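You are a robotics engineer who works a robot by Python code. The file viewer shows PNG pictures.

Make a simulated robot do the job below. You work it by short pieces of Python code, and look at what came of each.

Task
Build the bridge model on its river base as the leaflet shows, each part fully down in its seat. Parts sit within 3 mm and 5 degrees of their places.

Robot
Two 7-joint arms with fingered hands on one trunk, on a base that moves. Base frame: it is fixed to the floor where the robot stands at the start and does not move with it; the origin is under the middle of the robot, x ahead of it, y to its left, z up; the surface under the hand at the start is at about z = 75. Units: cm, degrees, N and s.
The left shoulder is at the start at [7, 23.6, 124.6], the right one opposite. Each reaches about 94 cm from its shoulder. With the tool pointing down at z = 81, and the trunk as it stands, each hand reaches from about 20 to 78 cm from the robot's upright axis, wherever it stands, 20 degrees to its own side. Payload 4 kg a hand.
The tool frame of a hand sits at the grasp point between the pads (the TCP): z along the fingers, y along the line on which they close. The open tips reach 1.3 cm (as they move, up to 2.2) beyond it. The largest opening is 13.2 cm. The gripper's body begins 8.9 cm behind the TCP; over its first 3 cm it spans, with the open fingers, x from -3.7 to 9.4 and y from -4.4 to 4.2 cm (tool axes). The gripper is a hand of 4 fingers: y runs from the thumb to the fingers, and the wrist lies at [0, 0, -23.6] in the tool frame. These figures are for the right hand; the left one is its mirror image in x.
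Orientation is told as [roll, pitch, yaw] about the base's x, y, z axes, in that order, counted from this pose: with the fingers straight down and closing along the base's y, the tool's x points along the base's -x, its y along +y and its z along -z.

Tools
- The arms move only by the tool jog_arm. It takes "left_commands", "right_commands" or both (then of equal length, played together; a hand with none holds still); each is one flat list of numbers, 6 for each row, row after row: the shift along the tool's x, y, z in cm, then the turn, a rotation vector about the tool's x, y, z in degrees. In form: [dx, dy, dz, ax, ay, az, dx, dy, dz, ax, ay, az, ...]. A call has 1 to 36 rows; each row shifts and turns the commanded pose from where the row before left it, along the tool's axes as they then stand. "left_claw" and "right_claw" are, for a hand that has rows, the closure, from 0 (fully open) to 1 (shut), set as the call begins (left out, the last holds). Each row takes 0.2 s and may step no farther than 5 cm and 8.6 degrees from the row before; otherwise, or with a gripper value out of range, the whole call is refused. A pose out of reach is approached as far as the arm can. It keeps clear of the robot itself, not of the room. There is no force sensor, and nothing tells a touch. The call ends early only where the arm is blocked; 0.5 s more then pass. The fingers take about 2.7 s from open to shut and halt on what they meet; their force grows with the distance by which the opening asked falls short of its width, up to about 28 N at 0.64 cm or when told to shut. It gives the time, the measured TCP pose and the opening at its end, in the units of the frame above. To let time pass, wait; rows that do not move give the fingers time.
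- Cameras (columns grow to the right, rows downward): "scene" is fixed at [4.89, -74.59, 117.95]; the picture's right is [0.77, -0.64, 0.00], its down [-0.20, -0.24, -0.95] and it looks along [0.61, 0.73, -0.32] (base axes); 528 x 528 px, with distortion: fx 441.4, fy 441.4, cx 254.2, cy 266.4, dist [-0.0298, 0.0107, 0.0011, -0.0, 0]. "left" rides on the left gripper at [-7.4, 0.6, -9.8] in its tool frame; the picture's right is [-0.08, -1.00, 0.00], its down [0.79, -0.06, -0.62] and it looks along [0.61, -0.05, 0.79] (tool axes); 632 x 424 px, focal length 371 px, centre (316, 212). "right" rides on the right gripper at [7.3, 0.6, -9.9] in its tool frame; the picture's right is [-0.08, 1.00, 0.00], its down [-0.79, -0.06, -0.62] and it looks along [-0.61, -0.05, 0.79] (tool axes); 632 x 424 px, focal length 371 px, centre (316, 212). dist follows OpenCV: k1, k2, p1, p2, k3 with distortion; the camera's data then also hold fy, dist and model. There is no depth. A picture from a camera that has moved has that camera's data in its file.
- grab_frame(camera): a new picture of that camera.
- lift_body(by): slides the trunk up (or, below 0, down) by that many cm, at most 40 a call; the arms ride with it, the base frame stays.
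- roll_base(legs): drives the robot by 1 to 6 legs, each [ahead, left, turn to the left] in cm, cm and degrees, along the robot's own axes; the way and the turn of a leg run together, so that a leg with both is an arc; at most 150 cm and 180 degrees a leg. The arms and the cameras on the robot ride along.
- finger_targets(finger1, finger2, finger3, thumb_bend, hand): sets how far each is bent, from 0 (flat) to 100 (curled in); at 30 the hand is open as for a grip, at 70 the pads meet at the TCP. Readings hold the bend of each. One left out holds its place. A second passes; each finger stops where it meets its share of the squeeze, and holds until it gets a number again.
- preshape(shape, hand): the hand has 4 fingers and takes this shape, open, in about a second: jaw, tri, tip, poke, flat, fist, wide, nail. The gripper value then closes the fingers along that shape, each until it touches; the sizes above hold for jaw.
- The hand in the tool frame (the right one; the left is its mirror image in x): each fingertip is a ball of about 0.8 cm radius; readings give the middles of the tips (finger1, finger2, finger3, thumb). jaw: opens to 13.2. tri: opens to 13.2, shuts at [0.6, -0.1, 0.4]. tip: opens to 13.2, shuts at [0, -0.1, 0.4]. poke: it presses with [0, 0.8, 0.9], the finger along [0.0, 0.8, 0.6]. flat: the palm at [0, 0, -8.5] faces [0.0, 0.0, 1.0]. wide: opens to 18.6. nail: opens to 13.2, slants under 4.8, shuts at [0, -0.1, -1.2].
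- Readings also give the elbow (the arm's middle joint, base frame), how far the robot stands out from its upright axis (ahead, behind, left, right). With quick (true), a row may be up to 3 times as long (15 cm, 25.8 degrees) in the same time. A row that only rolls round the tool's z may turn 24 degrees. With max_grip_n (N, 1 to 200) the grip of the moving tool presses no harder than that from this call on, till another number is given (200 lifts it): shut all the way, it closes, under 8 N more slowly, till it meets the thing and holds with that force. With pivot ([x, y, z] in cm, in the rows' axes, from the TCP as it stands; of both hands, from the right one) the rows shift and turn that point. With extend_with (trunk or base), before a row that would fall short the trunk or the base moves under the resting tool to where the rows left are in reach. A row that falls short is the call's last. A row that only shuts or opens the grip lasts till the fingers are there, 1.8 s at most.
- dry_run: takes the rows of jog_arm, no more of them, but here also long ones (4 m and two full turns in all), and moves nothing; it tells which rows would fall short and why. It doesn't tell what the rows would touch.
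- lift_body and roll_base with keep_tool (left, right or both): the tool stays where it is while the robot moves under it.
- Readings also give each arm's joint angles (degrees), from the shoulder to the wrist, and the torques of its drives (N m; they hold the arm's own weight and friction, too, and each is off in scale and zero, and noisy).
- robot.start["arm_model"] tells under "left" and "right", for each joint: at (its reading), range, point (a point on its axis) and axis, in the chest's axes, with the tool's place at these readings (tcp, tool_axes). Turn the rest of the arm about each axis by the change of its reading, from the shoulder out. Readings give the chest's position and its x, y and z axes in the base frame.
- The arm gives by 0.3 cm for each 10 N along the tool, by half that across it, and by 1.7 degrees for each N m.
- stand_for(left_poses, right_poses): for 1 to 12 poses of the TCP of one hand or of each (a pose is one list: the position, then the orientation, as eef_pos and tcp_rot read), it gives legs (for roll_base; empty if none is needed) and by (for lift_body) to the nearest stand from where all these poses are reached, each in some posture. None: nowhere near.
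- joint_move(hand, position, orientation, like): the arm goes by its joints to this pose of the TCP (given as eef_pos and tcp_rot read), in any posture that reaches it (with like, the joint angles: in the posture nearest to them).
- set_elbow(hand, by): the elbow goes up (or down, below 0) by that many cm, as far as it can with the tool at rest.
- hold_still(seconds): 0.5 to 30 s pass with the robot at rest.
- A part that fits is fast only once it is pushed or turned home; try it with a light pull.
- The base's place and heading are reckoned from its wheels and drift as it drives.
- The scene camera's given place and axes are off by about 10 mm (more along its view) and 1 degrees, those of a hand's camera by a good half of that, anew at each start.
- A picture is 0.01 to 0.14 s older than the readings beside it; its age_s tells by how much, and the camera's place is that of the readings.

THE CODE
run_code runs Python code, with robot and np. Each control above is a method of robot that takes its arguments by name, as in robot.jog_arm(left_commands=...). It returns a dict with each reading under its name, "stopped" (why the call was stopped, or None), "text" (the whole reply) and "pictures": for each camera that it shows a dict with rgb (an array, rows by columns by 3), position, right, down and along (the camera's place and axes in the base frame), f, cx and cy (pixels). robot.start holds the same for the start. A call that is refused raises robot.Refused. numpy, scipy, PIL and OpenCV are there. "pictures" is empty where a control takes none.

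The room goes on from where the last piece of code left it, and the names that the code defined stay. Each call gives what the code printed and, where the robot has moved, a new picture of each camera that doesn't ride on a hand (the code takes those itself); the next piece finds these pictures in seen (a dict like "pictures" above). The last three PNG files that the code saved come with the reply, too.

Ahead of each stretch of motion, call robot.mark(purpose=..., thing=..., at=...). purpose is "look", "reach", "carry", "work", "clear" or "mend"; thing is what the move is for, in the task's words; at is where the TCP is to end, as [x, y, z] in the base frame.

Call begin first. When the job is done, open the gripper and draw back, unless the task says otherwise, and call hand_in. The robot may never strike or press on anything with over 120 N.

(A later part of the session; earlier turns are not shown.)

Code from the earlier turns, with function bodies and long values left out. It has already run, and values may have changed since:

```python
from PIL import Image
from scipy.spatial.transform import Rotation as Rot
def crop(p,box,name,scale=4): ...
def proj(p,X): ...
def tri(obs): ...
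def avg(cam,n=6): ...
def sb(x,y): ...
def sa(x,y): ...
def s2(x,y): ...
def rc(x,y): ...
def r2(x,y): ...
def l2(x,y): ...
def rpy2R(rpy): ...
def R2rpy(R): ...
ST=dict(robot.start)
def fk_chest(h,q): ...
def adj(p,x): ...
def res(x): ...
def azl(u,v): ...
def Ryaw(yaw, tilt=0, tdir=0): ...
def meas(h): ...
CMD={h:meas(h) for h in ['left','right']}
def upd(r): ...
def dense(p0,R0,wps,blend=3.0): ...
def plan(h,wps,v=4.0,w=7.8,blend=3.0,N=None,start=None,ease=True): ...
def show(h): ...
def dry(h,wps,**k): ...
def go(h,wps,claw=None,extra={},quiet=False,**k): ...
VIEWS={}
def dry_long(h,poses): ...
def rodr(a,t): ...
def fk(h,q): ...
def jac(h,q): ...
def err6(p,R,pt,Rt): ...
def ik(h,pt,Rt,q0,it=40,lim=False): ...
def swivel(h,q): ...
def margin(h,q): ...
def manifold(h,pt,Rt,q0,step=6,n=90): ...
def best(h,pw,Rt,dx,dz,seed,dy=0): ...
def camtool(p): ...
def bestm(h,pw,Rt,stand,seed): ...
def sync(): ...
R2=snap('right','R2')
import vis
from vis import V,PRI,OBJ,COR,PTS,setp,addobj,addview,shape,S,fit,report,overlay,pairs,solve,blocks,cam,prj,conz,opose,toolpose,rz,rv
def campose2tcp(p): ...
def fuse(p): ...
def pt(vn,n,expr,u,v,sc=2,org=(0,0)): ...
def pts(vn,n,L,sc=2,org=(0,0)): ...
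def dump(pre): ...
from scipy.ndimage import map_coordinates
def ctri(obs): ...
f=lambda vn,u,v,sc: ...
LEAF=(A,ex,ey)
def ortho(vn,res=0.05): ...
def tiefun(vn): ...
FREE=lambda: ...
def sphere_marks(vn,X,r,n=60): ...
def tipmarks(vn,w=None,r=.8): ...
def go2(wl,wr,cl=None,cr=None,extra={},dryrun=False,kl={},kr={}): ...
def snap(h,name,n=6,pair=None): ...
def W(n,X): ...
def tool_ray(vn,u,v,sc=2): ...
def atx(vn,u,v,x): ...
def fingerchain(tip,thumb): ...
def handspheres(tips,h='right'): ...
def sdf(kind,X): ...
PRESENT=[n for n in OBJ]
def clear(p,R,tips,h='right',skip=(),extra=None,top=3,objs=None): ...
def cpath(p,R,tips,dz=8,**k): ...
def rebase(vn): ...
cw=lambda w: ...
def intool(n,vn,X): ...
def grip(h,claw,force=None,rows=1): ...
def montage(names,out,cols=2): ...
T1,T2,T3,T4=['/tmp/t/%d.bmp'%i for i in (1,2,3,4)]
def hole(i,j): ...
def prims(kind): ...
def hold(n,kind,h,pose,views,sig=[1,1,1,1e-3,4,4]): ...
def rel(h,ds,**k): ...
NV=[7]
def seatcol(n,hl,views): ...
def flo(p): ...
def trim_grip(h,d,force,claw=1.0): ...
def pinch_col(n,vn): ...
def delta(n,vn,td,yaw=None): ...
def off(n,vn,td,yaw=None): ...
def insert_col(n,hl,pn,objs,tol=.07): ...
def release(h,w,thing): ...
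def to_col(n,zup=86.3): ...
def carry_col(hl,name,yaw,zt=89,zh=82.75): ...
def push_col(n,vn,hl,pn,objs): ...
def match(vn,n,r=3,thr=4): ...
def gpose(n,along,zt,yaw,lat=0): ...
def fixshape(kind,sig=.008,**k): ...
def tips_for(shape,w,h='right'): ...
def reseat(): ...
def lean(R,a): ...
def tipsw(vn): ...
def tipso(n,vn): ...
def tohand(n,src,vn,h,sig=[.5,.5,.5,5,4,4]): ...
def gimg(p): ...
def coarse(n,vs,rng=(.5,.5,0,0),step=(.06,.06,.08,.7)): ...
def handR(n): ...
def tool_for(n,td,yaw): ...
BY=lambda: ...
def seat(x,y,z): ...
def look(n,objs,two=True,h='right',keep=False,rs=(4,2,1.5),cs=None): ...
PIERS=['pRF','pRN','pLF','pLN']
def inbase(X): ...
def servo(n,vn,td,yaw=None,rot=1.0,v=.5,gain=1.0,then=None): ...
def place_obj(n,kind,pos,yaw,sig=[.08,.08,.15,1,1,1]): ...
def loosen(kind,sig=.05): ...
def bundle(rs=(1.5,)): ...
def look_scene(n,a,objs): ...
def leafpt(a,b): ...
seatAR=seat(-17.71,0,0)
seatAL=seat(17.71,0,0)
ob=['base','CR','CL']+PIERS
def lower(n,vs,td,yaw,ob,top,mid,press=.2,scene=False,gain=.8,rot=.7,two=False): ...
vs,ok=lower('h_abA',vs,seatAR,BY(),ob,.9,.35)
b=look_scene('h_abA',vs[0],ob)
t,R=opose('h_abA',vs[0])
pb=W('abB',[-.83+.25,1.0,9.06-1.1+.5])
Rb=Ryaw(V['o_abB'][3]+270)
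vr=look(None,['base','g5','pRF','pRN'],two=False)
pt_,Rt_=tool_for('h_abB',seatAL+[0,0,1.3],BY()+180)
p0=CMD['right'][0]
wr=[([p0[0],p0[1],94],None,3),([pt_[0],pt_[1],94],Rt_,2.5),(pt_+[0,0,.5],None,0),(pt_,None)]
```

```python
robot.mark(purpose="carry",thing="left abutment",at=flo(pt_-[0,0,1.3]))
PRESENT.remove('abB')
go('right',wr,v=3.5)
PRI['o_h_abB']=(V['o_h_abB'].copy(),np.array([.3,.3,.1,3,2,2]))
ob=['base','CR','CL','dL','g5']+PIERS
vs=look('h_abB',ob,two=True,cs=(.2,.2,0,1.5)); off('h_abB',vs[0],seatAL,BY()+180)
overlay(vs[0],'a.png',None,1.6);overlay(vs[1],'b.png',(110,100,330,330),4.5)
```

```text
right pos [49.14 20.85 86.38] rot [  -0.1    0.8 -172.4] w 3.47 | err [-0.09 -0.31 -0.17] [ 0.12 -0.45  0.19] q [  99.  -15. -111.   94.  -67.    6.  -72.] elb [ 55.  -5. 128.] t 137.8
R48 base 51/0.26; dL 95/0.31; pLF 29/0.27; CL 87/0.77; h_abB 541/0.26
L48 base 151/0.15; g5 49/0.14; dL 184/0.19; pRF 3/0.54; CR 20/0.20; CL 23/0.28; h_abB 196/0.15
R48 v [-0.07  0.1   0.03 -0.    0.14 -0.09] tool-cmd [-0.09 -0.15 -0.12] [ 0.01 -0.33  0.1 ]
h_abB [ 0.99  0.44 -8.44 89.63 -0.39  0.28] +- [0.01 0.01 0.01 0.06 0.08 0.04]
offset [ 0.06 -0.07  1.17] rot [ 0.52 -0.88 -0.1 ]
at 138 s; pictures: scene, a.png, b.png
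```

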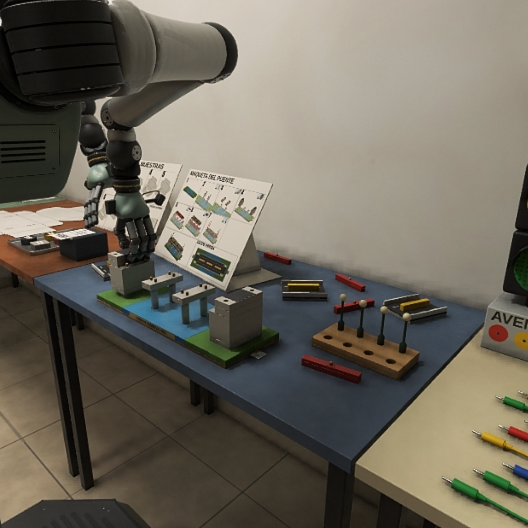

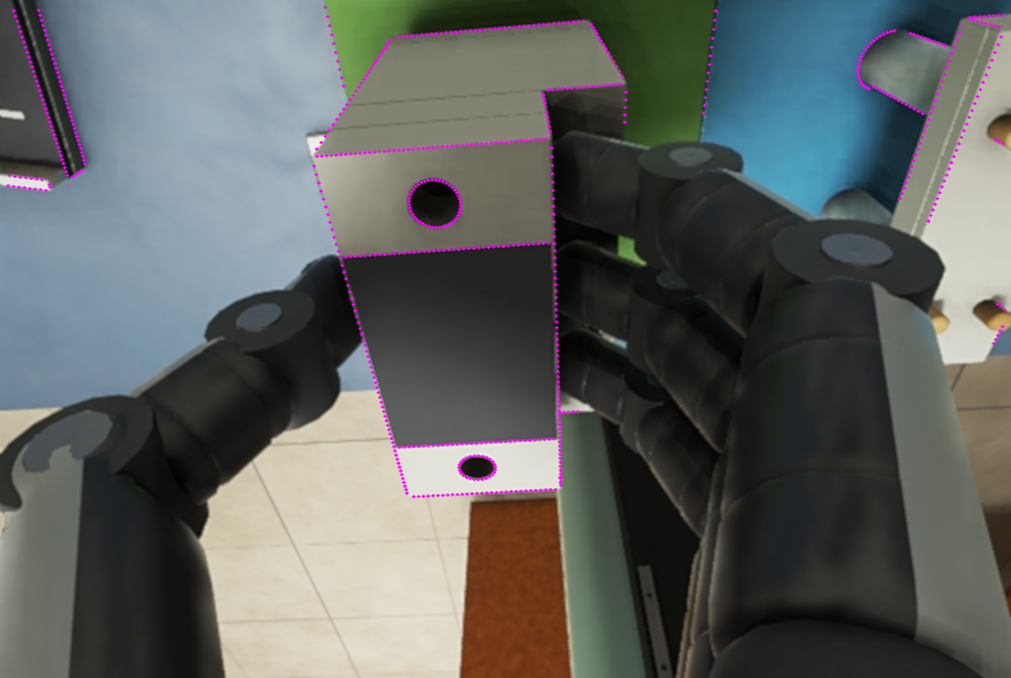

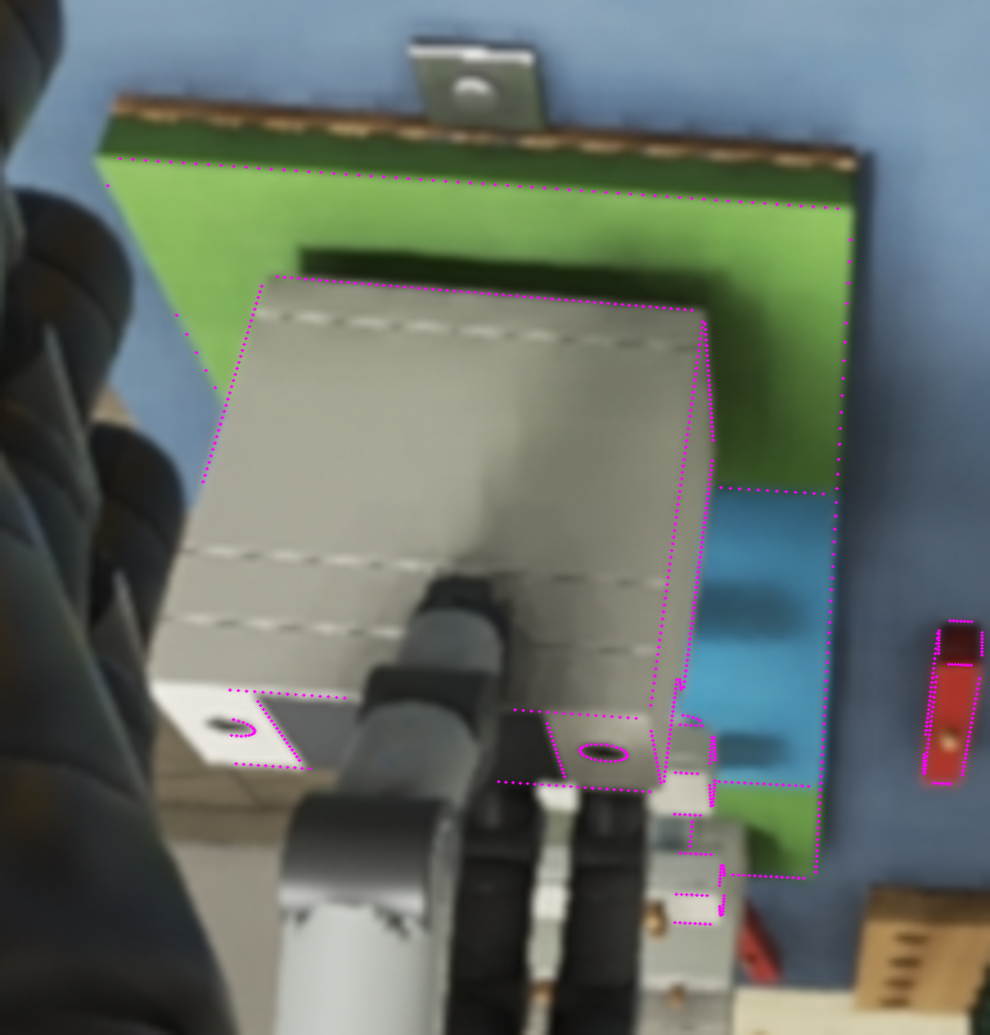

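```python
fit(pairs(vs)+pairs(None,['CL']),['v_'+v for v in vs]+['o_h_abB','o_CL'],rs=(3,2,1.5)); report(pairs(vs)); print(inbase(W('CL',[0,0,0])),V['o_CL']); e,r=off('h_abB',vs[0],seatAL,BY()+180)
assert np.hypot(*e[:2])<.2
vs,ok=lower('h_abB',vs,seatAL,BY()+180,ob,.9,.35,two=True); print(ok)
overlay(vs[1],'b.png',(110,100,330,330),4)
```

```text
R48 base 50/0.24; dL 95/0.24; pLF 28/0.07; CL 88/0.08; h_abB 542/0.27
L48 base 150/0.18; g5 49/0.15; dL 185/0.19; pRF 3/0.52; CR 20/0.21; CL 22/0.19; h_abB 195/0.16
[ 5.44 -0.08  5.05] [49.88  8.37  6.81 97.22 -0.77 -0.04]
offset [ 0.05 -0.06  1.16] rot [ 0.49 -0.91 -0.08]
servo d [-0.04  0.05 -0.26] rot [-0.34  0.64  0.06]
R49 base 51/0.17; dL 82/0.33; pLF 33/0.06; CL 63/0.10; h_abB 544/0.25
L49 base 149/0.20; g5 49/0.12; dL 184/0.18; pRF 3/0.67; CR 18/0.22; CL 16/0.40; h_abB 205/0.19
R49 v [-0.02  0.02  0.   -0.04  0.06 -0.06] tool-cmd [-0.01 -0.08 -0.15] [-0.23 -0.24  0.1 ]
h_abB [ 1.02  0.45 -8.43 89.65 -0.35  0.07] +- [0.01 0.01 0.01 0.06 0.08 0.04]
offset [ 0.05 -0.    0.35] rot [-0.13  0.05 -0.03]
dtorque [-0.38 -0.99 -0.36 -0.77  0.03  0.08 -0.08]
R50 base 51/0.20; dL 77/0.25; pLF 35/0.08; CL 50/0.08; h_abB 542/0.23
L50 base 149/0.18; g5 49/0.13; dL 184/0.18; pRF 3/0.84; CR 17/0.23; CL 17/0.50; h_abB 212/0.16
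R50 v [-0.09  0.05  0.05 -0.03  0.07 -0.01] tool-cmd [-0.03 -0.12  0.07] [-0.14 -0.25  0.08]
h_abB [ 1.01  0.44 -8.4  89.68 -0.42  0.08] +- [0.01 0.01 0.01 0.06 0.07 0.04]
offset [ 0.03 -0.01  0.05] rot [ 0.03  0.04 -0.03]
dtorque [-3.35 -1.75 -1.97 -0.18  0.3   0.25 -0.09]
True
at 140 s; pictures: scene, b.png
```

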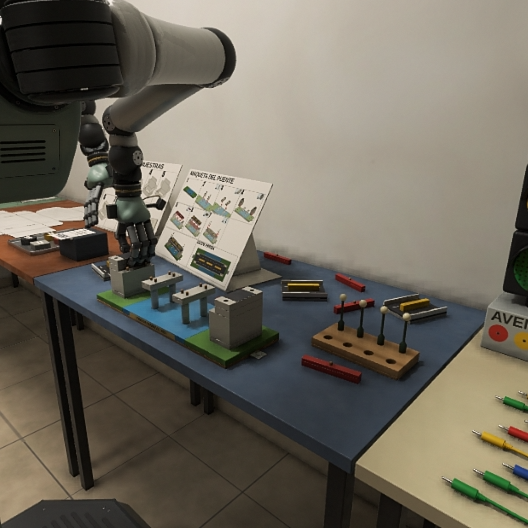

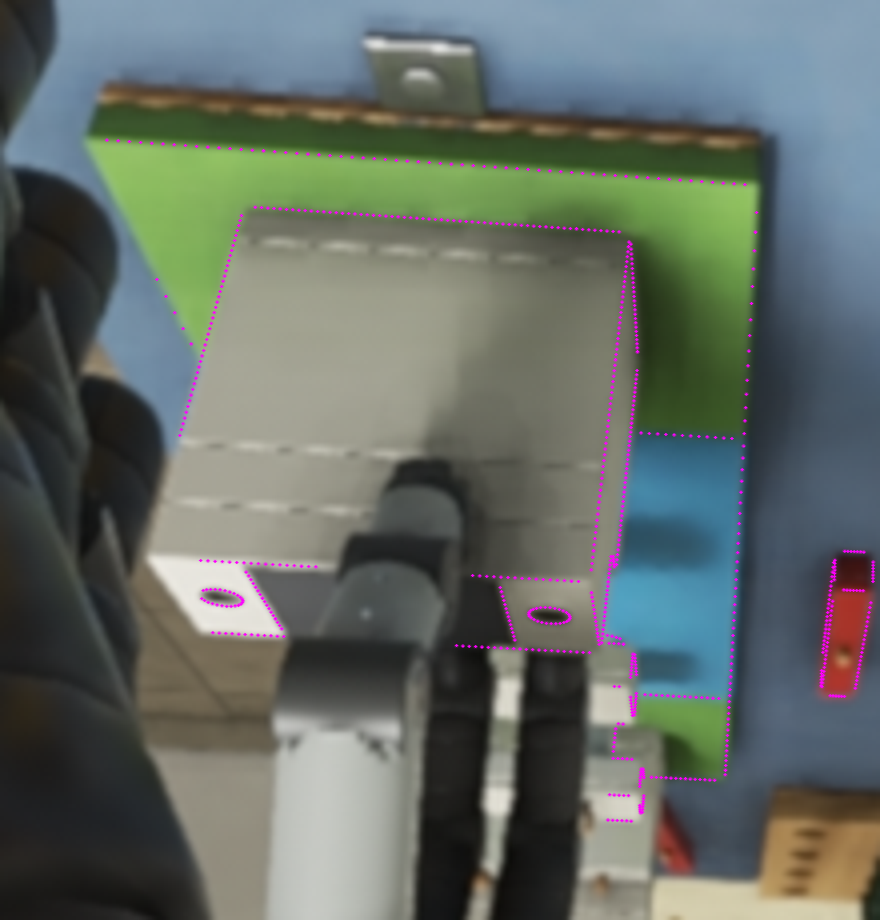

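```python
t,R=opose('h_abB',vs[0]); place_obj('AL','abut',t,BY()+180)
Sx=snap('scene','Sx',16)
im=Sx['rgb'][300:528,60:400].astype(float); im=255*(im/255)**.55
Image.fromarray(im.astype(np.uint8)).resize((340*4,228*4),Image.BICUBIC).save('a.png')
g=lambda vn,u,v,sc=2,z=75.04:conz(vn,(u+.5)/sc-.5,(v+.5)/sc-.5,z)
print('back edge',g('R1',374,630),g('R1',975,599),g('R2',235,642),g('R2',655,847),g('R3',288,760))
print('leaf',g('R2',655,691),g('R2',903,589),g('R2',731,738,z=75.3),g('R2',880,681,z=75.3),g('R3',712,788),g('R6',457,819))
o,d=vis.cray('S2',220+(212+.5)/4-.5,120+(256+.5)/4-.5); n0=np.cross(LEAF[1],LEAF[2]); print('top right',o+d*((LEAF[0]-o)@n0)/(d@n0))
o,d=vis.cray('L3',(583+.5)/1.5-.5,(557+.5)/1.5-.5); print('top left',o+d*((LEAF[0]-o)@n0)/(d@n0))
print('table front',g('L1',303,0),g('L1',455,750),g('R0',243,105),g('L2',1580,8,2.5),g('L2',1260,412,2.5))
```

```text
back edge [108.33 -41.07  75.04] [101.92   9.7   75.04] [105.09 -13.88  75.04] [102.39  28.47  75.04] [104.62 -10.38  75.04]
leaf [86.79  8.3  75.04] [67.9   9.15 75.04] [85.9  16.61 75.3 ] [73.53 16.9  75.3 ] [86.96  8.36 75.04] [87.28  8.31 75.04]
top right [ 83.69   9.2  101.23]
top left [ 86.53  51.2  101.17]
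table front [36.72 21.4  75.04] [ 45.02 -44.13  75.04] [ 45.38 -48.06  75.04] [53.88 54.39 75.04] [75.17 57.18 75.04]
at 140 s; pictures: a.png
```

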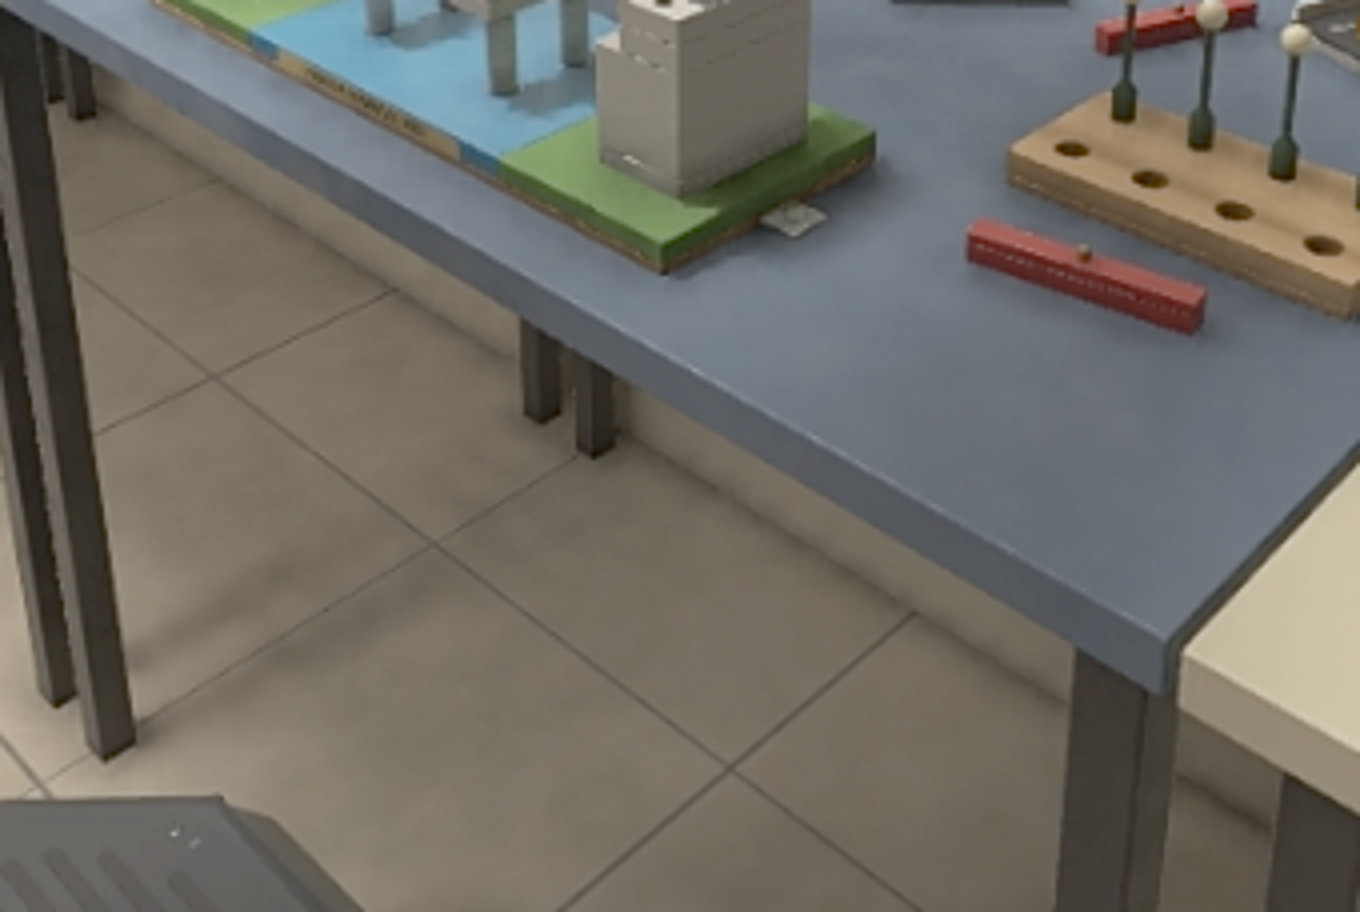

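```python
ax=np.array([np.cos(np.radians(7.26)),np.sin(np.radians(7.26)),0])
for uv in [(915,614),(393,290),(219,181),(1270,830),(620,432),(598,458),(112,760)]:
    X=conz('Sx',60+(uv[0]+.5)/4-.5,300+(uv[1]+.5)/4-.5,0); print(X,X@ax)
print('table back',np.array([108.33,-41.07,0])@ax,np.array([101.92,9.7,0])@ax,'front',np.array([45.38,-48.06,0])@ax)
OBJ['g4']['views']=['R2','S0','Sx']
_h=vis.samples
crop(R2,(280,340,460,424),'a.png',8); crop(Sx,(240,230,370,300),'b.png',10)
```

```text
[101.13  16.3    0.  ] 102.3779535064745
[90.74 95.95  0.  ] 102.14188080619208
[ 85.67 135.06   0.  ] 102.04553540653771
[105.99 -19.25   0.  ] 102.70415799170567
[95.9  55.83  0.  ] 102.1865133089494
[91.59 53.72  0.  ] 97.64031124944692
[37.6  46.72  0.  ] 43.19904557900375
table back 102.27140615737147 102.32870747020759 front 38.94274104286839
at 140 s; pictures: a.png, b.png
```

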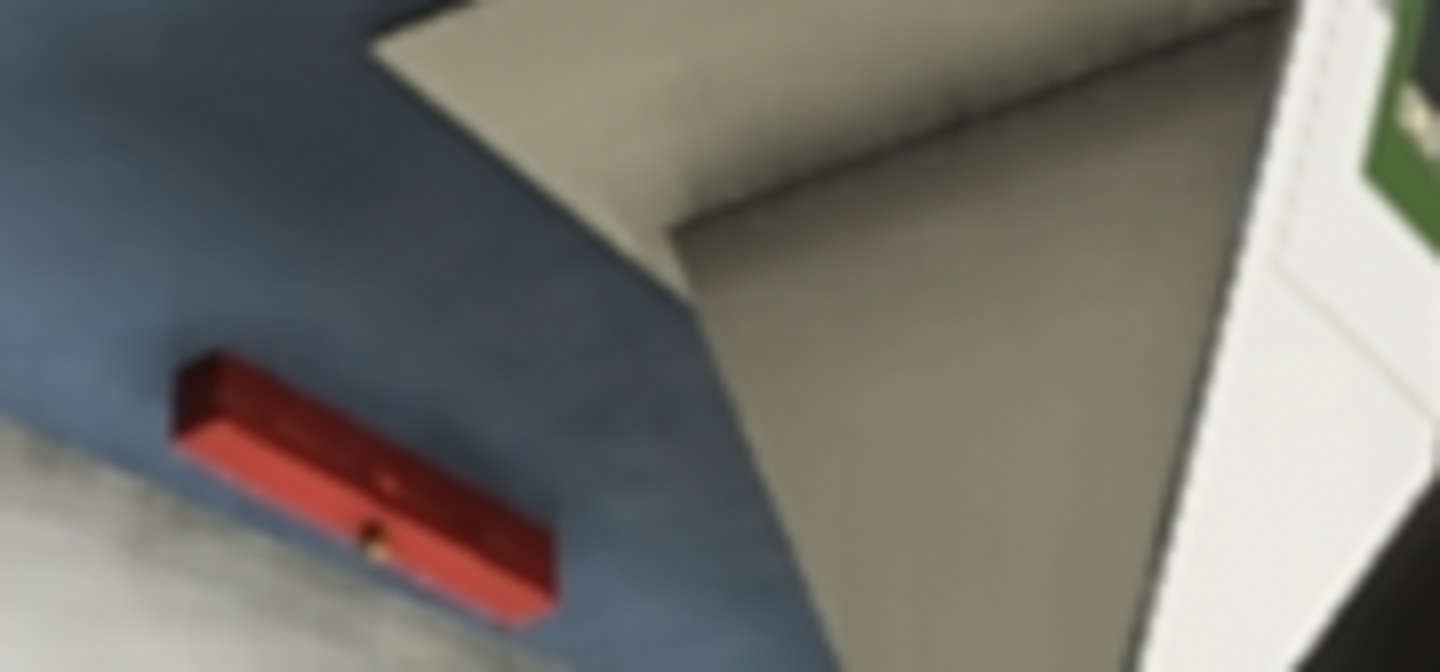

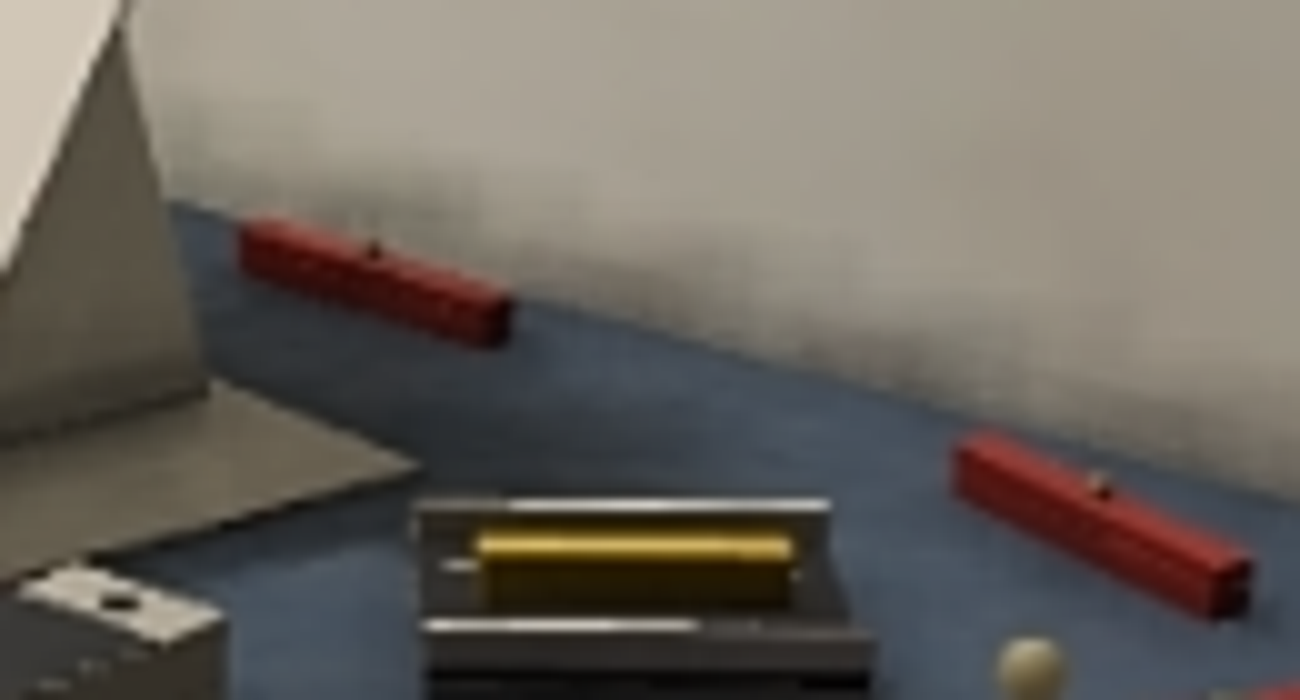

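```python
def gird_pose(n,yaw,shift=.8,z=76.5,h='right'):
    R=Ryaw(yaw); m=1 if h=='right' else -1
    p=W(n,[0,0,0])+R[:,0]*shift*m; p[2]=z; return p,R
pg,Rg=gird_pose('g5',V['o_g5'][3]); print(pg,cpath(pg,Rg,tips_for('jaw',2.2),dz=12,skip=['g5']))
release('right',5.5,'left abutment')
robot.mark(purpose="reach",thing="first girder",at=flo(pg))
p0=CMD['right'][0]
go('right',[([p0[0],p0[1],89],None,0)],v=2.5,quiet=True)
go('right',[([p0[0]+3,p0[1]-4,90.5],None,2),([pg[0],pg[1],89.5],Rg,2.5),([pg[0],pg[1],85],None)],v=3.5,claw=cw(2.3))
vr=look(None,['g5','base','CR','CL','AL']+PIERS,two=False); print(ST['right_fingertips'])
L=snap('left','L51b',8)
for n in ['base','dL','AL','g5']: OBJ[n]['views'].append('L51b')
fit(pairs(['L51b']),['v_L51b','o_AL'],rs=(2,1.5)); report(pairs(['L51b'])); print(inbase(W('AL',[0,0,0])),V['o_AL'])
overlay(vr[0],'a.png',None,1.6)
```

```text
[63.01 -1.44 76.5 ] [('table', 0.13), ('base', 0.14), ('CR', 1.65)]
right pos [49.32 21.11 84.96] rot [   0.4   -0.1 -172.4] w 5.53 | err [ 0.04 -0.15 -0.21] [-0.15 -0.26  0.13] q [  97.  -16. -112.   91.  -66.    6.  -74.] elb [ 55.  -5. 128.] t 141.5
[[2.32, 3.62, 0.5], [0.03, 3.49, 0.5], [-2.24, 3.37, 0.63], [0.0, -3.75, 0.39]] [53.0, 54.0, 53.0, 53.0]
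right pos [63.09 -1.4  84.96] rot [-0.1  0.3 99.1] w 2.25 | err [ 0.08  0.04 -0.04] [-0.28 -0.15  0.19] q [  96.   23. -113.  104.  -68.    0.  -12.] elb [ 58. -27. 127.] t 146.1
R51 base 72/0.23; g5 158/0.45; pRF 12/0.23; pRN 12/0.08; CR 33/0.13; AL 30/0.19
R51 v [-0.05 -0.08  0.09  0.05  0.02  0.02] tool-cmd [ 0.03 -0.12  0.  ] [-0.2  -0.05  0.26]
[[2.37, 1.91, 0.48], [0.03, 1.9, 0.43], [-2.27, 2.0, 0.48], [-0.08, -2.07, 0.38]]
L51b base 189/0.21; g5 46/0.13; dL 184/0.15; AL 265/0.20
[17.69 -0.03  0.05] [ 48.28  20.51   1.81 277.4    0.11   0.11]
at 146 s; pictures: scene, a.png
```

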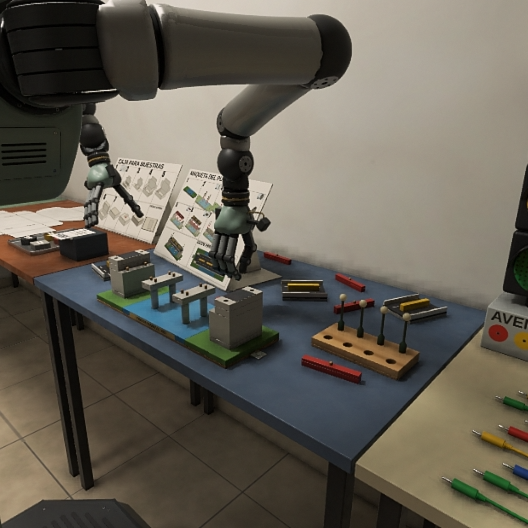

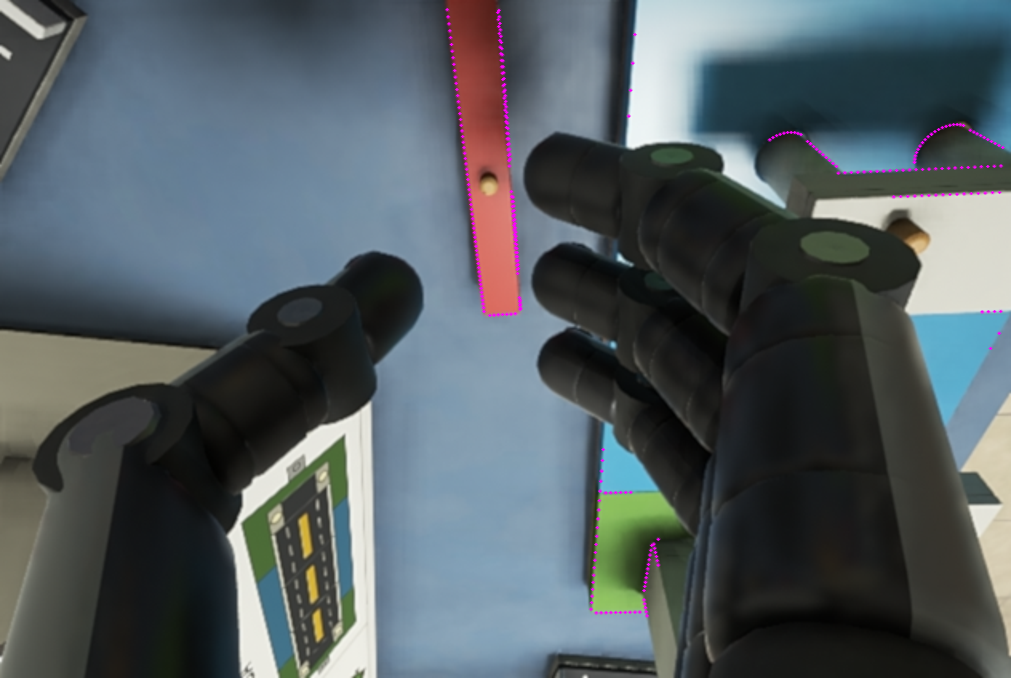

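```python
def half_rebase(vn,k=.7):
    h=VIEWS[vn]['cam']; t,R=toolpose(vn); r=Rot.from_matrix(R@CMD[h][1].T).as_rotvec()
    CMD[h]=(CMD[h][0]+k*(t-CMD[h][0]),Rot.from_rotvec(r*k*.7).as_matrix()@CMD[h][1])
def pick_low(n,h,pg,Rg,objs,zt=.95,force=10,v=2,lat=0):
    hn='h_'+n
    go(h,[([pg[0],pg[1],pg[2]+2.5],Rg,1),(pg,None)],v=v)
    vs=look(None,[n]+objs,two=False,h=h); T=tipso(n,vs[0]); print(T)
    dz=np.clip(zt-T[:3,2].mean(),-.3,.15); assert abs(T[:3,2].mean()-zt)<.45
    trim_grip(h,np.array([0,0,dz if abs(dz)>.06 else 0]),force)
    vs=look(None,objs,two=False,h=h) if objs else [snap(h,h[0].upper()+'x%d'%NV[0],8)['name']]
    tohand(hn,n,vs[0],h,sig=[.5,.5,.04,5,2,1.5]); OBJ[hn]['views']=vs
    coarse(hn,vs,(.3,.6,0,2.1)); fit(pairs(vs,[hn]),['o_'+hn],rs=(3,2,1.5)); print(V['o_'+hn],vis.COV['o_'+hn]); report(pairs(vs,[hn])); print(tipso(hn,vs[0]))
    PRESENT.remove(n); overlay(vs[0],'a.png',(100,0,500,330),2.2)
    return vs
half_rebase(vr[0])
pg=pg-Rg[:,1]*.17; print(cpath(pg,Rg,VIEWS[vr[0]]['tips'],dz=9))
vs=pick_low('g5','right',pg,Rg,['base','AL'])
```

```text
[('table', 0.17), ('g5', 0.21), ('base', 0.27)]
right pos [63.29 -1.56 76.47] rot [-0.2  0.  99.1] w 2.25 | err [ 0.11 -0.15 -0.03] [ 0.03 -0.2   0.19] q [  88.   20. -118.   96.  -61.   -5.  -17.] elb [ 58. -26. 122.] t 147.6
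R52 base 34/0.38; g5 207/0.54
R52 v [-0.11  0.05 -0.04 -0.02  0.04  0.11] tool-cmd [ 0.09 -0.09 -0.01] [-0.01 -0.15  0.29]
[[-3.28  1.66  0.96]
 [-0.94  1.66  1.01]
 [ 1.36  1.77  0.96]
 [-0.81 -2.31  1.07]]
right pos [63.31 -1.54 76.48] rot [-0.2 -0.1 99.1] w 0.99 | err [ 0.13 -0.13 -0.02] [ 0.13 -0.18  0.19] q [  88.   20. -118.   96.  -61.   -5.  -17.] elb [ 58. -26. 122.] t 148.9
[[2.33, 1.27, 0.47], [0.01, 1.32, 0.51], [-2.23, 1.34, 0.56], [-0.01, -1.44, 0.24]] [67.0, 67.0, 67.0, 67.0]
R53 base 33/0.25
R53 v [-0.06  0.03  0.02  0.    0.01  0.01] tool-cmd [ 0.14 -0.08  0.06] [ 0.08 -0.18  0.17]
in hand from table [ 0.9   0.3  -1.51 -0.17  0.19  0.05]
[ 0.92 -0.04 -1.5   0.76 -3.31 -0.8 ] [0.02 0.01 0.03 0.06 0.34 0.28]
R53 h_g5 184/0.42
[[-3.22  1.29  1.15]
 [-0.9   1.32  1.08]
 [ 1.34  1.31  1.  ]
 [-0.92 -1.45  1.19]]
at 149 s; pictures: scene, a.png
```

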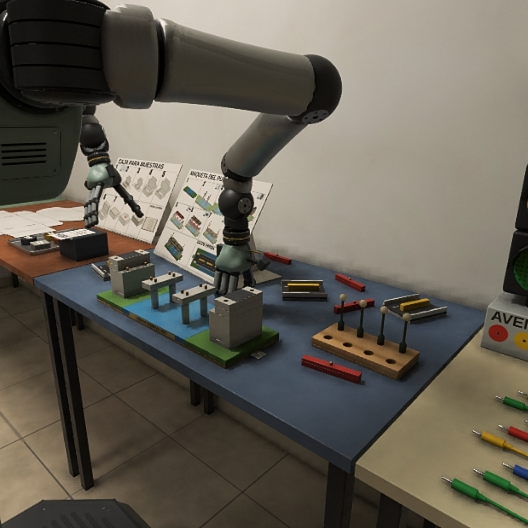

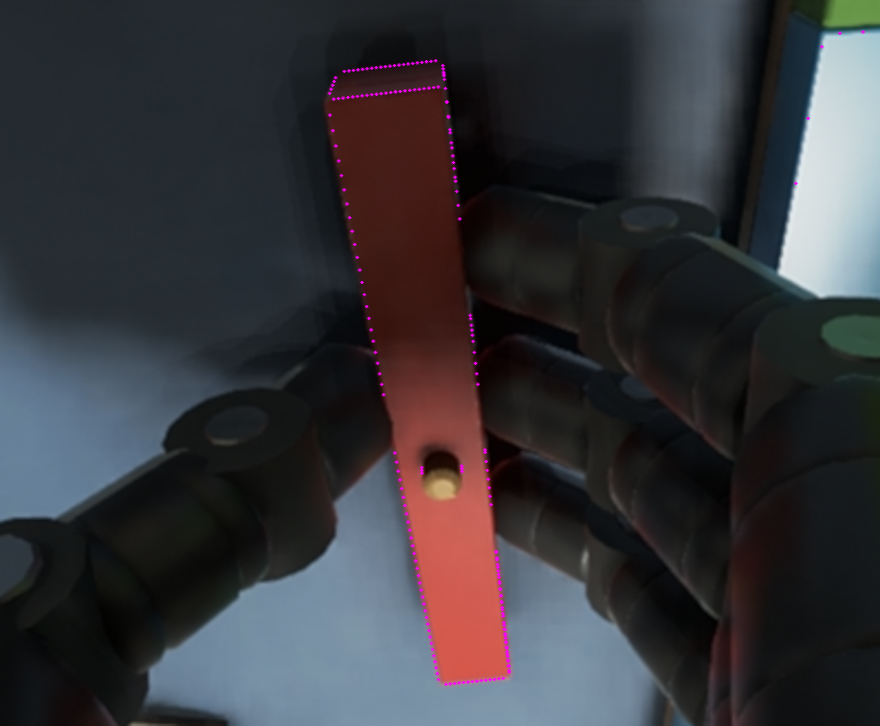

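```python
fit(pairs(['R51','R52'])+pairs(None,['g5','g1']),['v_R51','v_R52','s_girder','o_g5','o_g1'],rs=(2,1.5)); dump(('s_g','o_g5')); report(pairs(['R51','R52']))
fit(pairs(vs,['h_g5']),['o_h_g5'],rs=(2,1.5)); print(V['o_h_g5'],vis.COV['o_h_g5']); report(pairs(vs,['h_g5']))
overlay('R52',T1,(240,15,340,95),8,cor=True);overlay('R53',T2,(230,15,330,95),8,cor=True);overlay('R52',T3,(280,190,380,320),5,cor=True);overlay('R53',T4,(260,190,360,320),5,cor=True);montage([T1,T2,T3,T4],'a.png')
```

```text
s_girder {'a': 5.4, 'b': 0.69, 'h': 1.54, 'pr': 0.3, 'ph': 0.44} 
o_g5 [62.89 -0.65  0.   98.88  0.    0.  ] +-[0.   0.   0.   0.02 0.01 0.01]
R51 base 71/0.24; g5 159/0.37; pRF 12/0.23; pRN 12/0.08; CR 33/0.11; AL 30/0.23
R52 base 34/0.44; g5 214/0.50
[ 0.92 -0.04 -1.5   0.74 -3.31 -0.81] [0.02 0.01 0.03 0.06 0.33 0.28]
R53 h_g5 183/0.38
at 149 s; pictures: a.png
```

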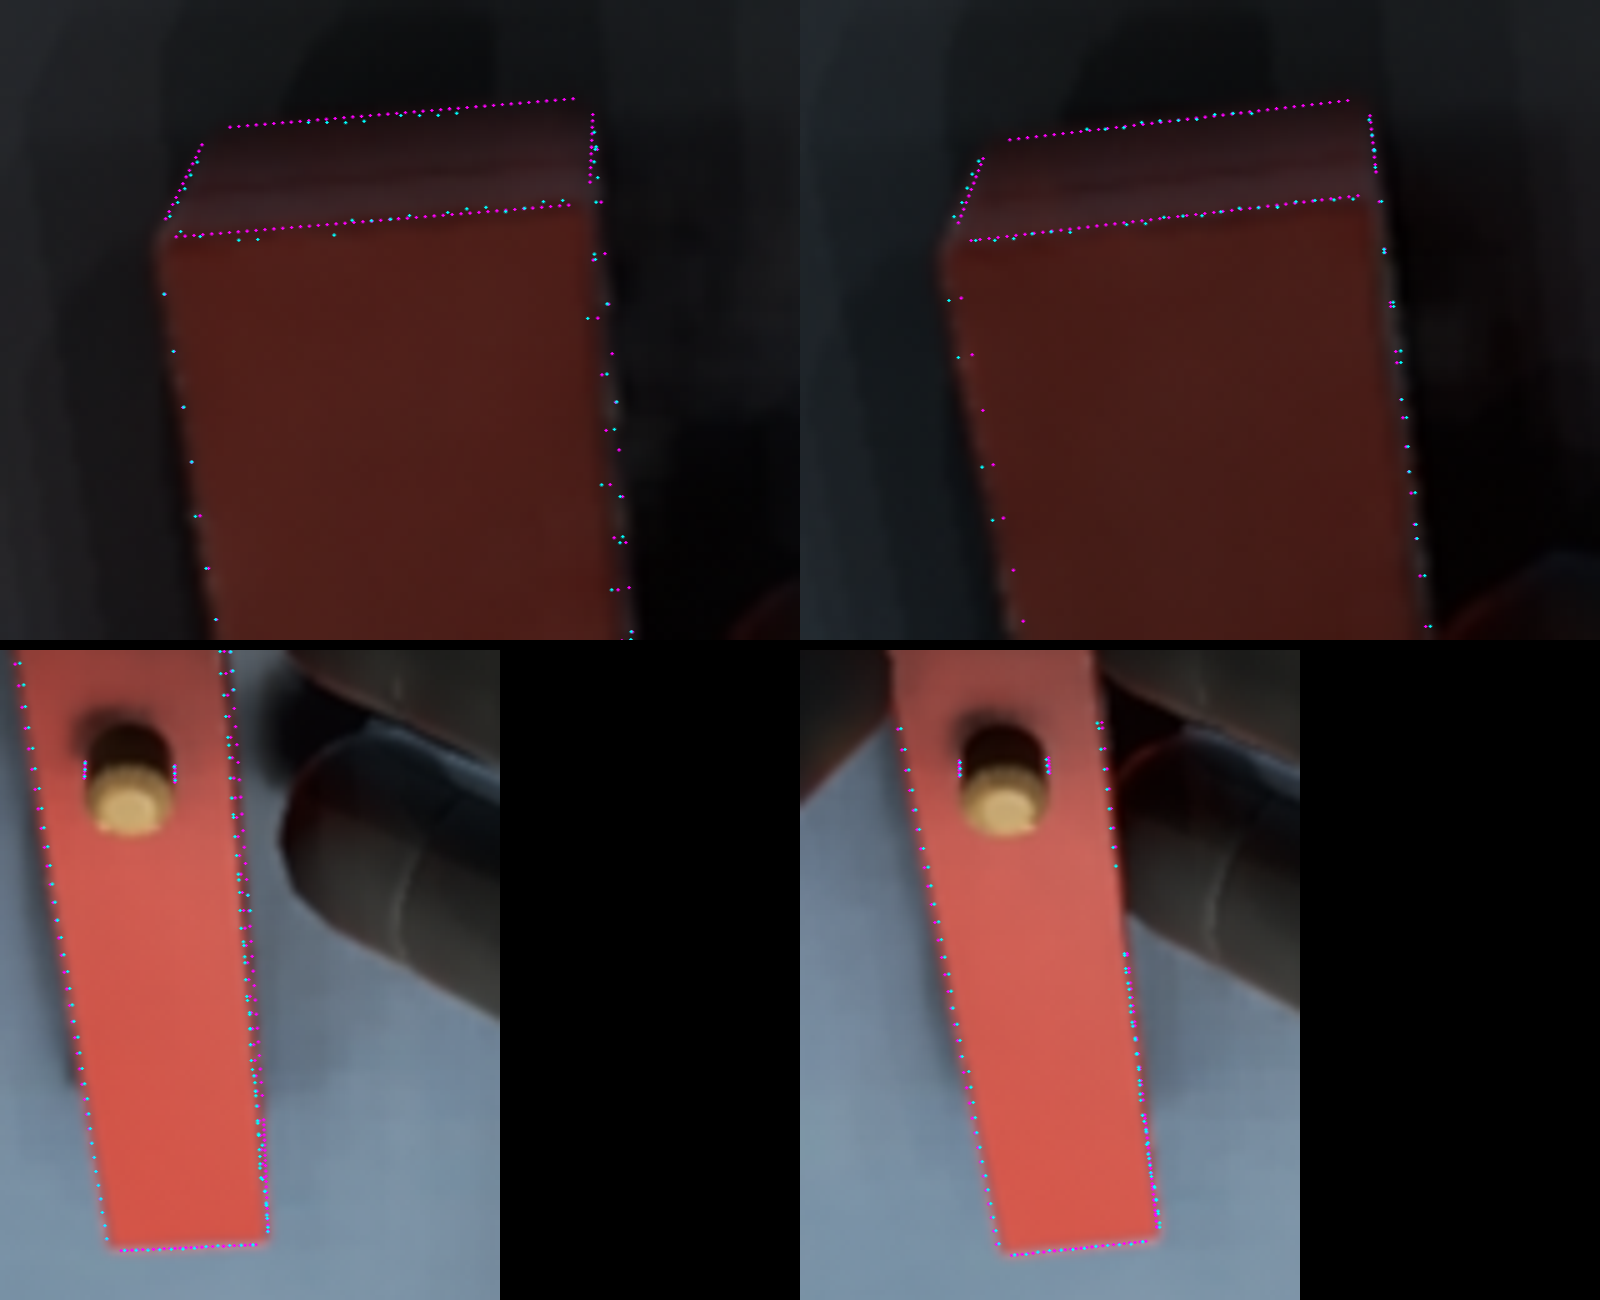

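```python
from scipy.spatial import cKDTree
def match(vn,n,r=3,thr=4):
    ci,tt,uv,nr=vis.samples(vn,n); kind=OBJ[n]['kind']
    if len(ci)==0: COR.pop((vn,n),None); return
    C=cam(vn); to,Ro=opose(n,vn); cs=vis.curves(kind,Ro.T@(C[0]-to)); Xo=vis.evalc(cs,ci,tt)
    if kind in('girder','cap'):   # drop bottom edges of grazing side faces
        h=S(kind)['h']; low=Xo[:,2]<.01
        d=np.abs(((prj(C,(Xo+[0,0,h])@Ro.T+to)-uv)*nr).sum(1)); keep=~(low&(d<3.0))
        ci,tt,uv,nr,Xo=ci[keep],tt[keep],uv[keep],nr[keep],Xo[keep]
        if len(ci)==0: COR.pop((vn,n),None); return
    im=vis.fimg(VIEWS[vn]); s=np.arange(-r-1.5,r+1.51,.25); tg=np.stack([nr[:,1],-nr[:,0]],1); prof=0
    for o in(-.8,0,.8):
        q=uv[:,None]+nr[:,None]*s[None,:,None]+tg[:,None]*o
        prof=prof+np.stack([map_coordinates(im[...,k],[q[...,1],q[...,0]],order=1,mode='nearest') for k in range(3)],-1)/3
    g=np.linalg.norm(prof[:,4:]-prof[:,:-4],axis=-1)/np.sqrt(3); sg=s[2:-2]
    pg=255*(np.maximum(prof,0)/255)**(1/2.2); gg=np.linalg.norm(pg[:,4:]-pg[:,:-4],axis=-1)/np.sqrt(3); pw=np.full((len(ci),1),.5)
    if kind=='girder':
        top=np.abs(Xo[:,2]-S(kind)['h'])<1e-6
        inw=np.sign(((prj(C,(Xo*[.98,.8,1])@Ro.T+to)-uv)*nr).sum(1))[:,None]
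        red=lambda p:p[...,0]-(p[...,1]+p[...,2])/2
        a=red(prof);b=red(pg); g[top]=np.maximum(inw*(a[:,4:]-a[:,:-4]),0)[top]; gg[top]=np.maximum(inw*(b[:,4:]-b[:,:-4]),0)[top]; pw[top]=1
    pk=np.zeros_like(g,bool); pk[:,1:-1]=(g[:,1:-1]>=g[:,:-2])&(g[:,1:-1]>g[:,2:]); pk&=(gg>thr)&(np.abs(sg)<=r)[None]
    sc=np.where(pk,gg**pw*np.exp(-.5*(sg/(r*.7))**2)[None],0); j=sc.argmax(1); ok=sc.max(1)>0
    off=np.zeros(len(j))
    for i in np.where(ok)[0]:
        a,b=max(j[i]-3,0),min(j[i]+4,len(sg)); pp=np.polyfit(sg[a:b]-sg[j[i]],g[i,a:b],2)
        off[i]=sg[j[i]]+(np.clip(-pp[1]/2/pp[0],-.5,.5) if pp[0]<0 else 0)
    w=np.clip(gg[np.arange(len(j)),j]/16,.3,1)
    cnt=np.bincount(ci[ok],minlength=ci.max()+1)[ci]; w=w*np.minimum(1,np.sqrt(8/np.maximum(cnt,1)))
    if ok.sum(): COR[(vn,n)]=(ci[ok],tt[ok],(uv+nr*off[:,None])[ok],nr[ok],w[ok])
    else: COR.pop((vn,n),None)
vis.match=match
bundle((2,1.5)); dump(('he','zt','s_g','s_ca','s_b','o_g','o_A','o_C')); report(pairs(['R51','R52']))
tohand('h_g5','g5',vs[0],'right',sig=[.5,.5,.04,5,2,1.5]); OBJ['h_g5']['views']=vs; coarse('h_g5',vs,(.3,.6,0,2.1))
fit(pairs(vs,['h_g5']),['o_h_g5'],rs=(3,3,2,1.5)); print(V['o_h_g5'],vis.COV['o_h_g5']); report(pairs(vs,['h_g5']))
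```

```text
bundle 28
he_left [-0.22 -0.04 -1.53 -0.15  0.02 -0.09  0.  ] +-[0.01 0.01 0.04 0.02 0.02 0.02 0.  ]
he_right [-0.47  0.64 -0.29  0.11  0.2   0.28  0.  ] +-[0.01 0.01 0.04 0.02 0.02 0.02 0.  ]
he_scene [ 0.42 -1.09 -0.47 -0.41 -0.24 -0.14  0.  ] +-[0.06 0.04 0.06 0.03 0.03 0.04 0.  ]
zt [75.04] +-[0.04]
s_base {'L': 22.48, 'W': 7.48, 'H': 1.76, 'riv': 10.97, 'hx': 5.5, 'hy': 2.5, 'hr': 0.86, 'px': 17.98, 'py': 2.5, 'pr': 0.4, 'ph': 0.63} 
s_cap {'a': 1.59, 'b': 4.49, 'h': 1.35, 'px': 0.8, 'py': 2.5, 'pr': 0.3, 'ph': 0.58} 
s_girder {'a': 5.4, 'b': 0.69, 'h': 1.54, 'pr': 0.31, 'ph': 0.44} 
o_g1 [ 59.51 -32.91   0.   106.33   0.     0.  ] +-[0.01 0.01 0.   0.07 0.01 0.01]
o_g2 [ 84.85 -18.52   0.   -14.89   0.     0.  ] +-[0.01 0.01 0.   0.09 0.01 0.01]
o_g3 [96.63 -7.94  0.   78.01  0.    0.  ] +-[0.02 0.02 0.   0.17 0.01 0.01]
o_g4 [96.3  20.09  0.   92.05  0.    0.  ] +-[0.12 0.09 0.   1.4  0.01 0.01]
o_g5 [62.92 -0.65  0.   98.87  0.    0.  ] +-[0.01 0.01 0.   0.03 0.01 0.01]
o_CR [51.2  -2.53  6.81 97.24 -0.38 -0.02] +-[0.01 0.01 0.01 0.05 0.11 0.06]
o_CL [49.91  8.36  6.81 97.25 -0.85 -0.02] +-[0.01 0.01 0.01 0.11 0.19 0.17]
o_AR [ 52.76 -14.58   1.82  97.26   0.     0.  ] +-[0.08 0.08 0.15 1.   1.   1.  ]
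o_AL [ 48.3   20.53   1.8  277.25   0.35   0.15] +-[0.02 0.04 0.02 0.16 0.29 0.11]
R51 base 74/0.25; g5 130/0.30; pRF 11/0.15; pRN 11/0.10; CR 33/0.13; AL 31/0.13
R52 base 35/0.36; g5 187/0.44
in hand from table [ 0.91  0.28 -1.5  -0.27  0.19  0.07]
[ 0.94 -0.06 -1.48  0.86 -2.97 -0.62] [0.02 0.01 0.03 0.07 0.51 0.31]
R53 h_g5 161/0.42
at 149 s; pictures: none, as the robot has not moved
```

```python
def peg(n,side,j):
    # side: which span side along the bridge (+1 left), j: +1 near, -1 far
    if n in('CR','CL'): s=S('cap'); return W(n,[side*s['px'],j*s['py'],s['h']])
    s=S('abut'); return W(n,[2.0,j*s['py']*(1 if n=='AR' else -1),s['Hl']])
def gseat(span,j):
    a,b={'R':(('AR',1),('CR',-1)),'M':(('CR',1),('CL',-1)),'L':(('CL',1),('AL',-1))}[span]
    A,B=peg(*a,j),peg(*b,j); d=B-A; print('peg distance',round(np.linalg.norm(d),3),inbase(A),inbase(B))
    return (A+B)/2,np.degrees(np.arctan2(d[1],d[0]))
def symyaw(n,yaw,tyaw):
    # the girder is symmetric: pick the yaw that leaves the tool near tyaw
    c=[yaw,yaw+180]; return min(c,key=lambda y:abs((R2rpy(tool_for(n,[0,0,0],y)[1])[2]-tyaw+180)%360-180))
sd,sy=gseat('M',-1); sy=symyaw('h_g5',sy,97)
pt_,Rt_=tool_for('h_g5',sd+[0,0,1.15],sy); print(pt_,R2rpy(Rt_))
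p0=CMD['right'][0]
robot.mark(purpose="carry",thing="first girder",at=flo(pt_-[0,0,1.15]))
go('right',[([p0[0],p0[1],78.3],None,0)],v=1.2,quiet=True)
go('right',[([p0[0],p0[1],88.5],None,2.5),([pt_[0],pt_[1],88.5],Rt_,2),(pt_,None)],v=3)
PRI['o_h_g5']=(V['o_h_g5'].copy(),np.array([.3,.3,.06,3,3,1.5]))
BR=['base','CR','CL','AR','AL']+PIERS
vs=look('h_g5',BR,two=True,cs=(.2,.2,0,1.5)); off('h_g5',vs[0],sd,sy)
overlay(vs[0],'a.png',(100,0,560,400),2.5);overlay(vs[1],'b.png',(170,240,300,340),8)
```

```text
peg distance 9.372 [-4.72 -2.49  6.4 ] [ 4.65 -2.58  6.4 ]
[53.15  2.33 85.85] [ 2.97  0.62 95.83]
right pos [53.04  2.36 85.66] rot [ 2.7  1.  96. ] w 0.99 | err [-0.11  0.03 -0.19] [-0.35 -0.31  0.17] q [  98.   16. -113.  116.  -69.    1.   10.] elb [ 58. -23. 128.] t 152.0
R54 base 45/0.28; pLF 1/0.05; CR 103/0.13; CL 51/0.24; AL 97/0.19; h_g5 163/0.31
L54 base 153/0.12; pRF 3/1.12; pRN 5/0.11; CR 50/0.23; CL 80/0.15; AR 62/0.28; AL 267/0.26; h_g5 34/0.23
R54 v [ 0.03  0.   -0.   -0.04  0.02  0.04] tool-cmd [-0.04 -0.03 -0.14] [-0.31 -0.31  0.18]
h_g5 [ 0.9  -0.04 -1.41  0.71 -2.44  0.16] +- [0.01 0.01 0.03 0.06 0.41 0.34]
offset [-0.04 -0.08  1.08] rot [-1.14  0.13  0.04]
at 152 s; pictures: scene, a.png, b.png
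```

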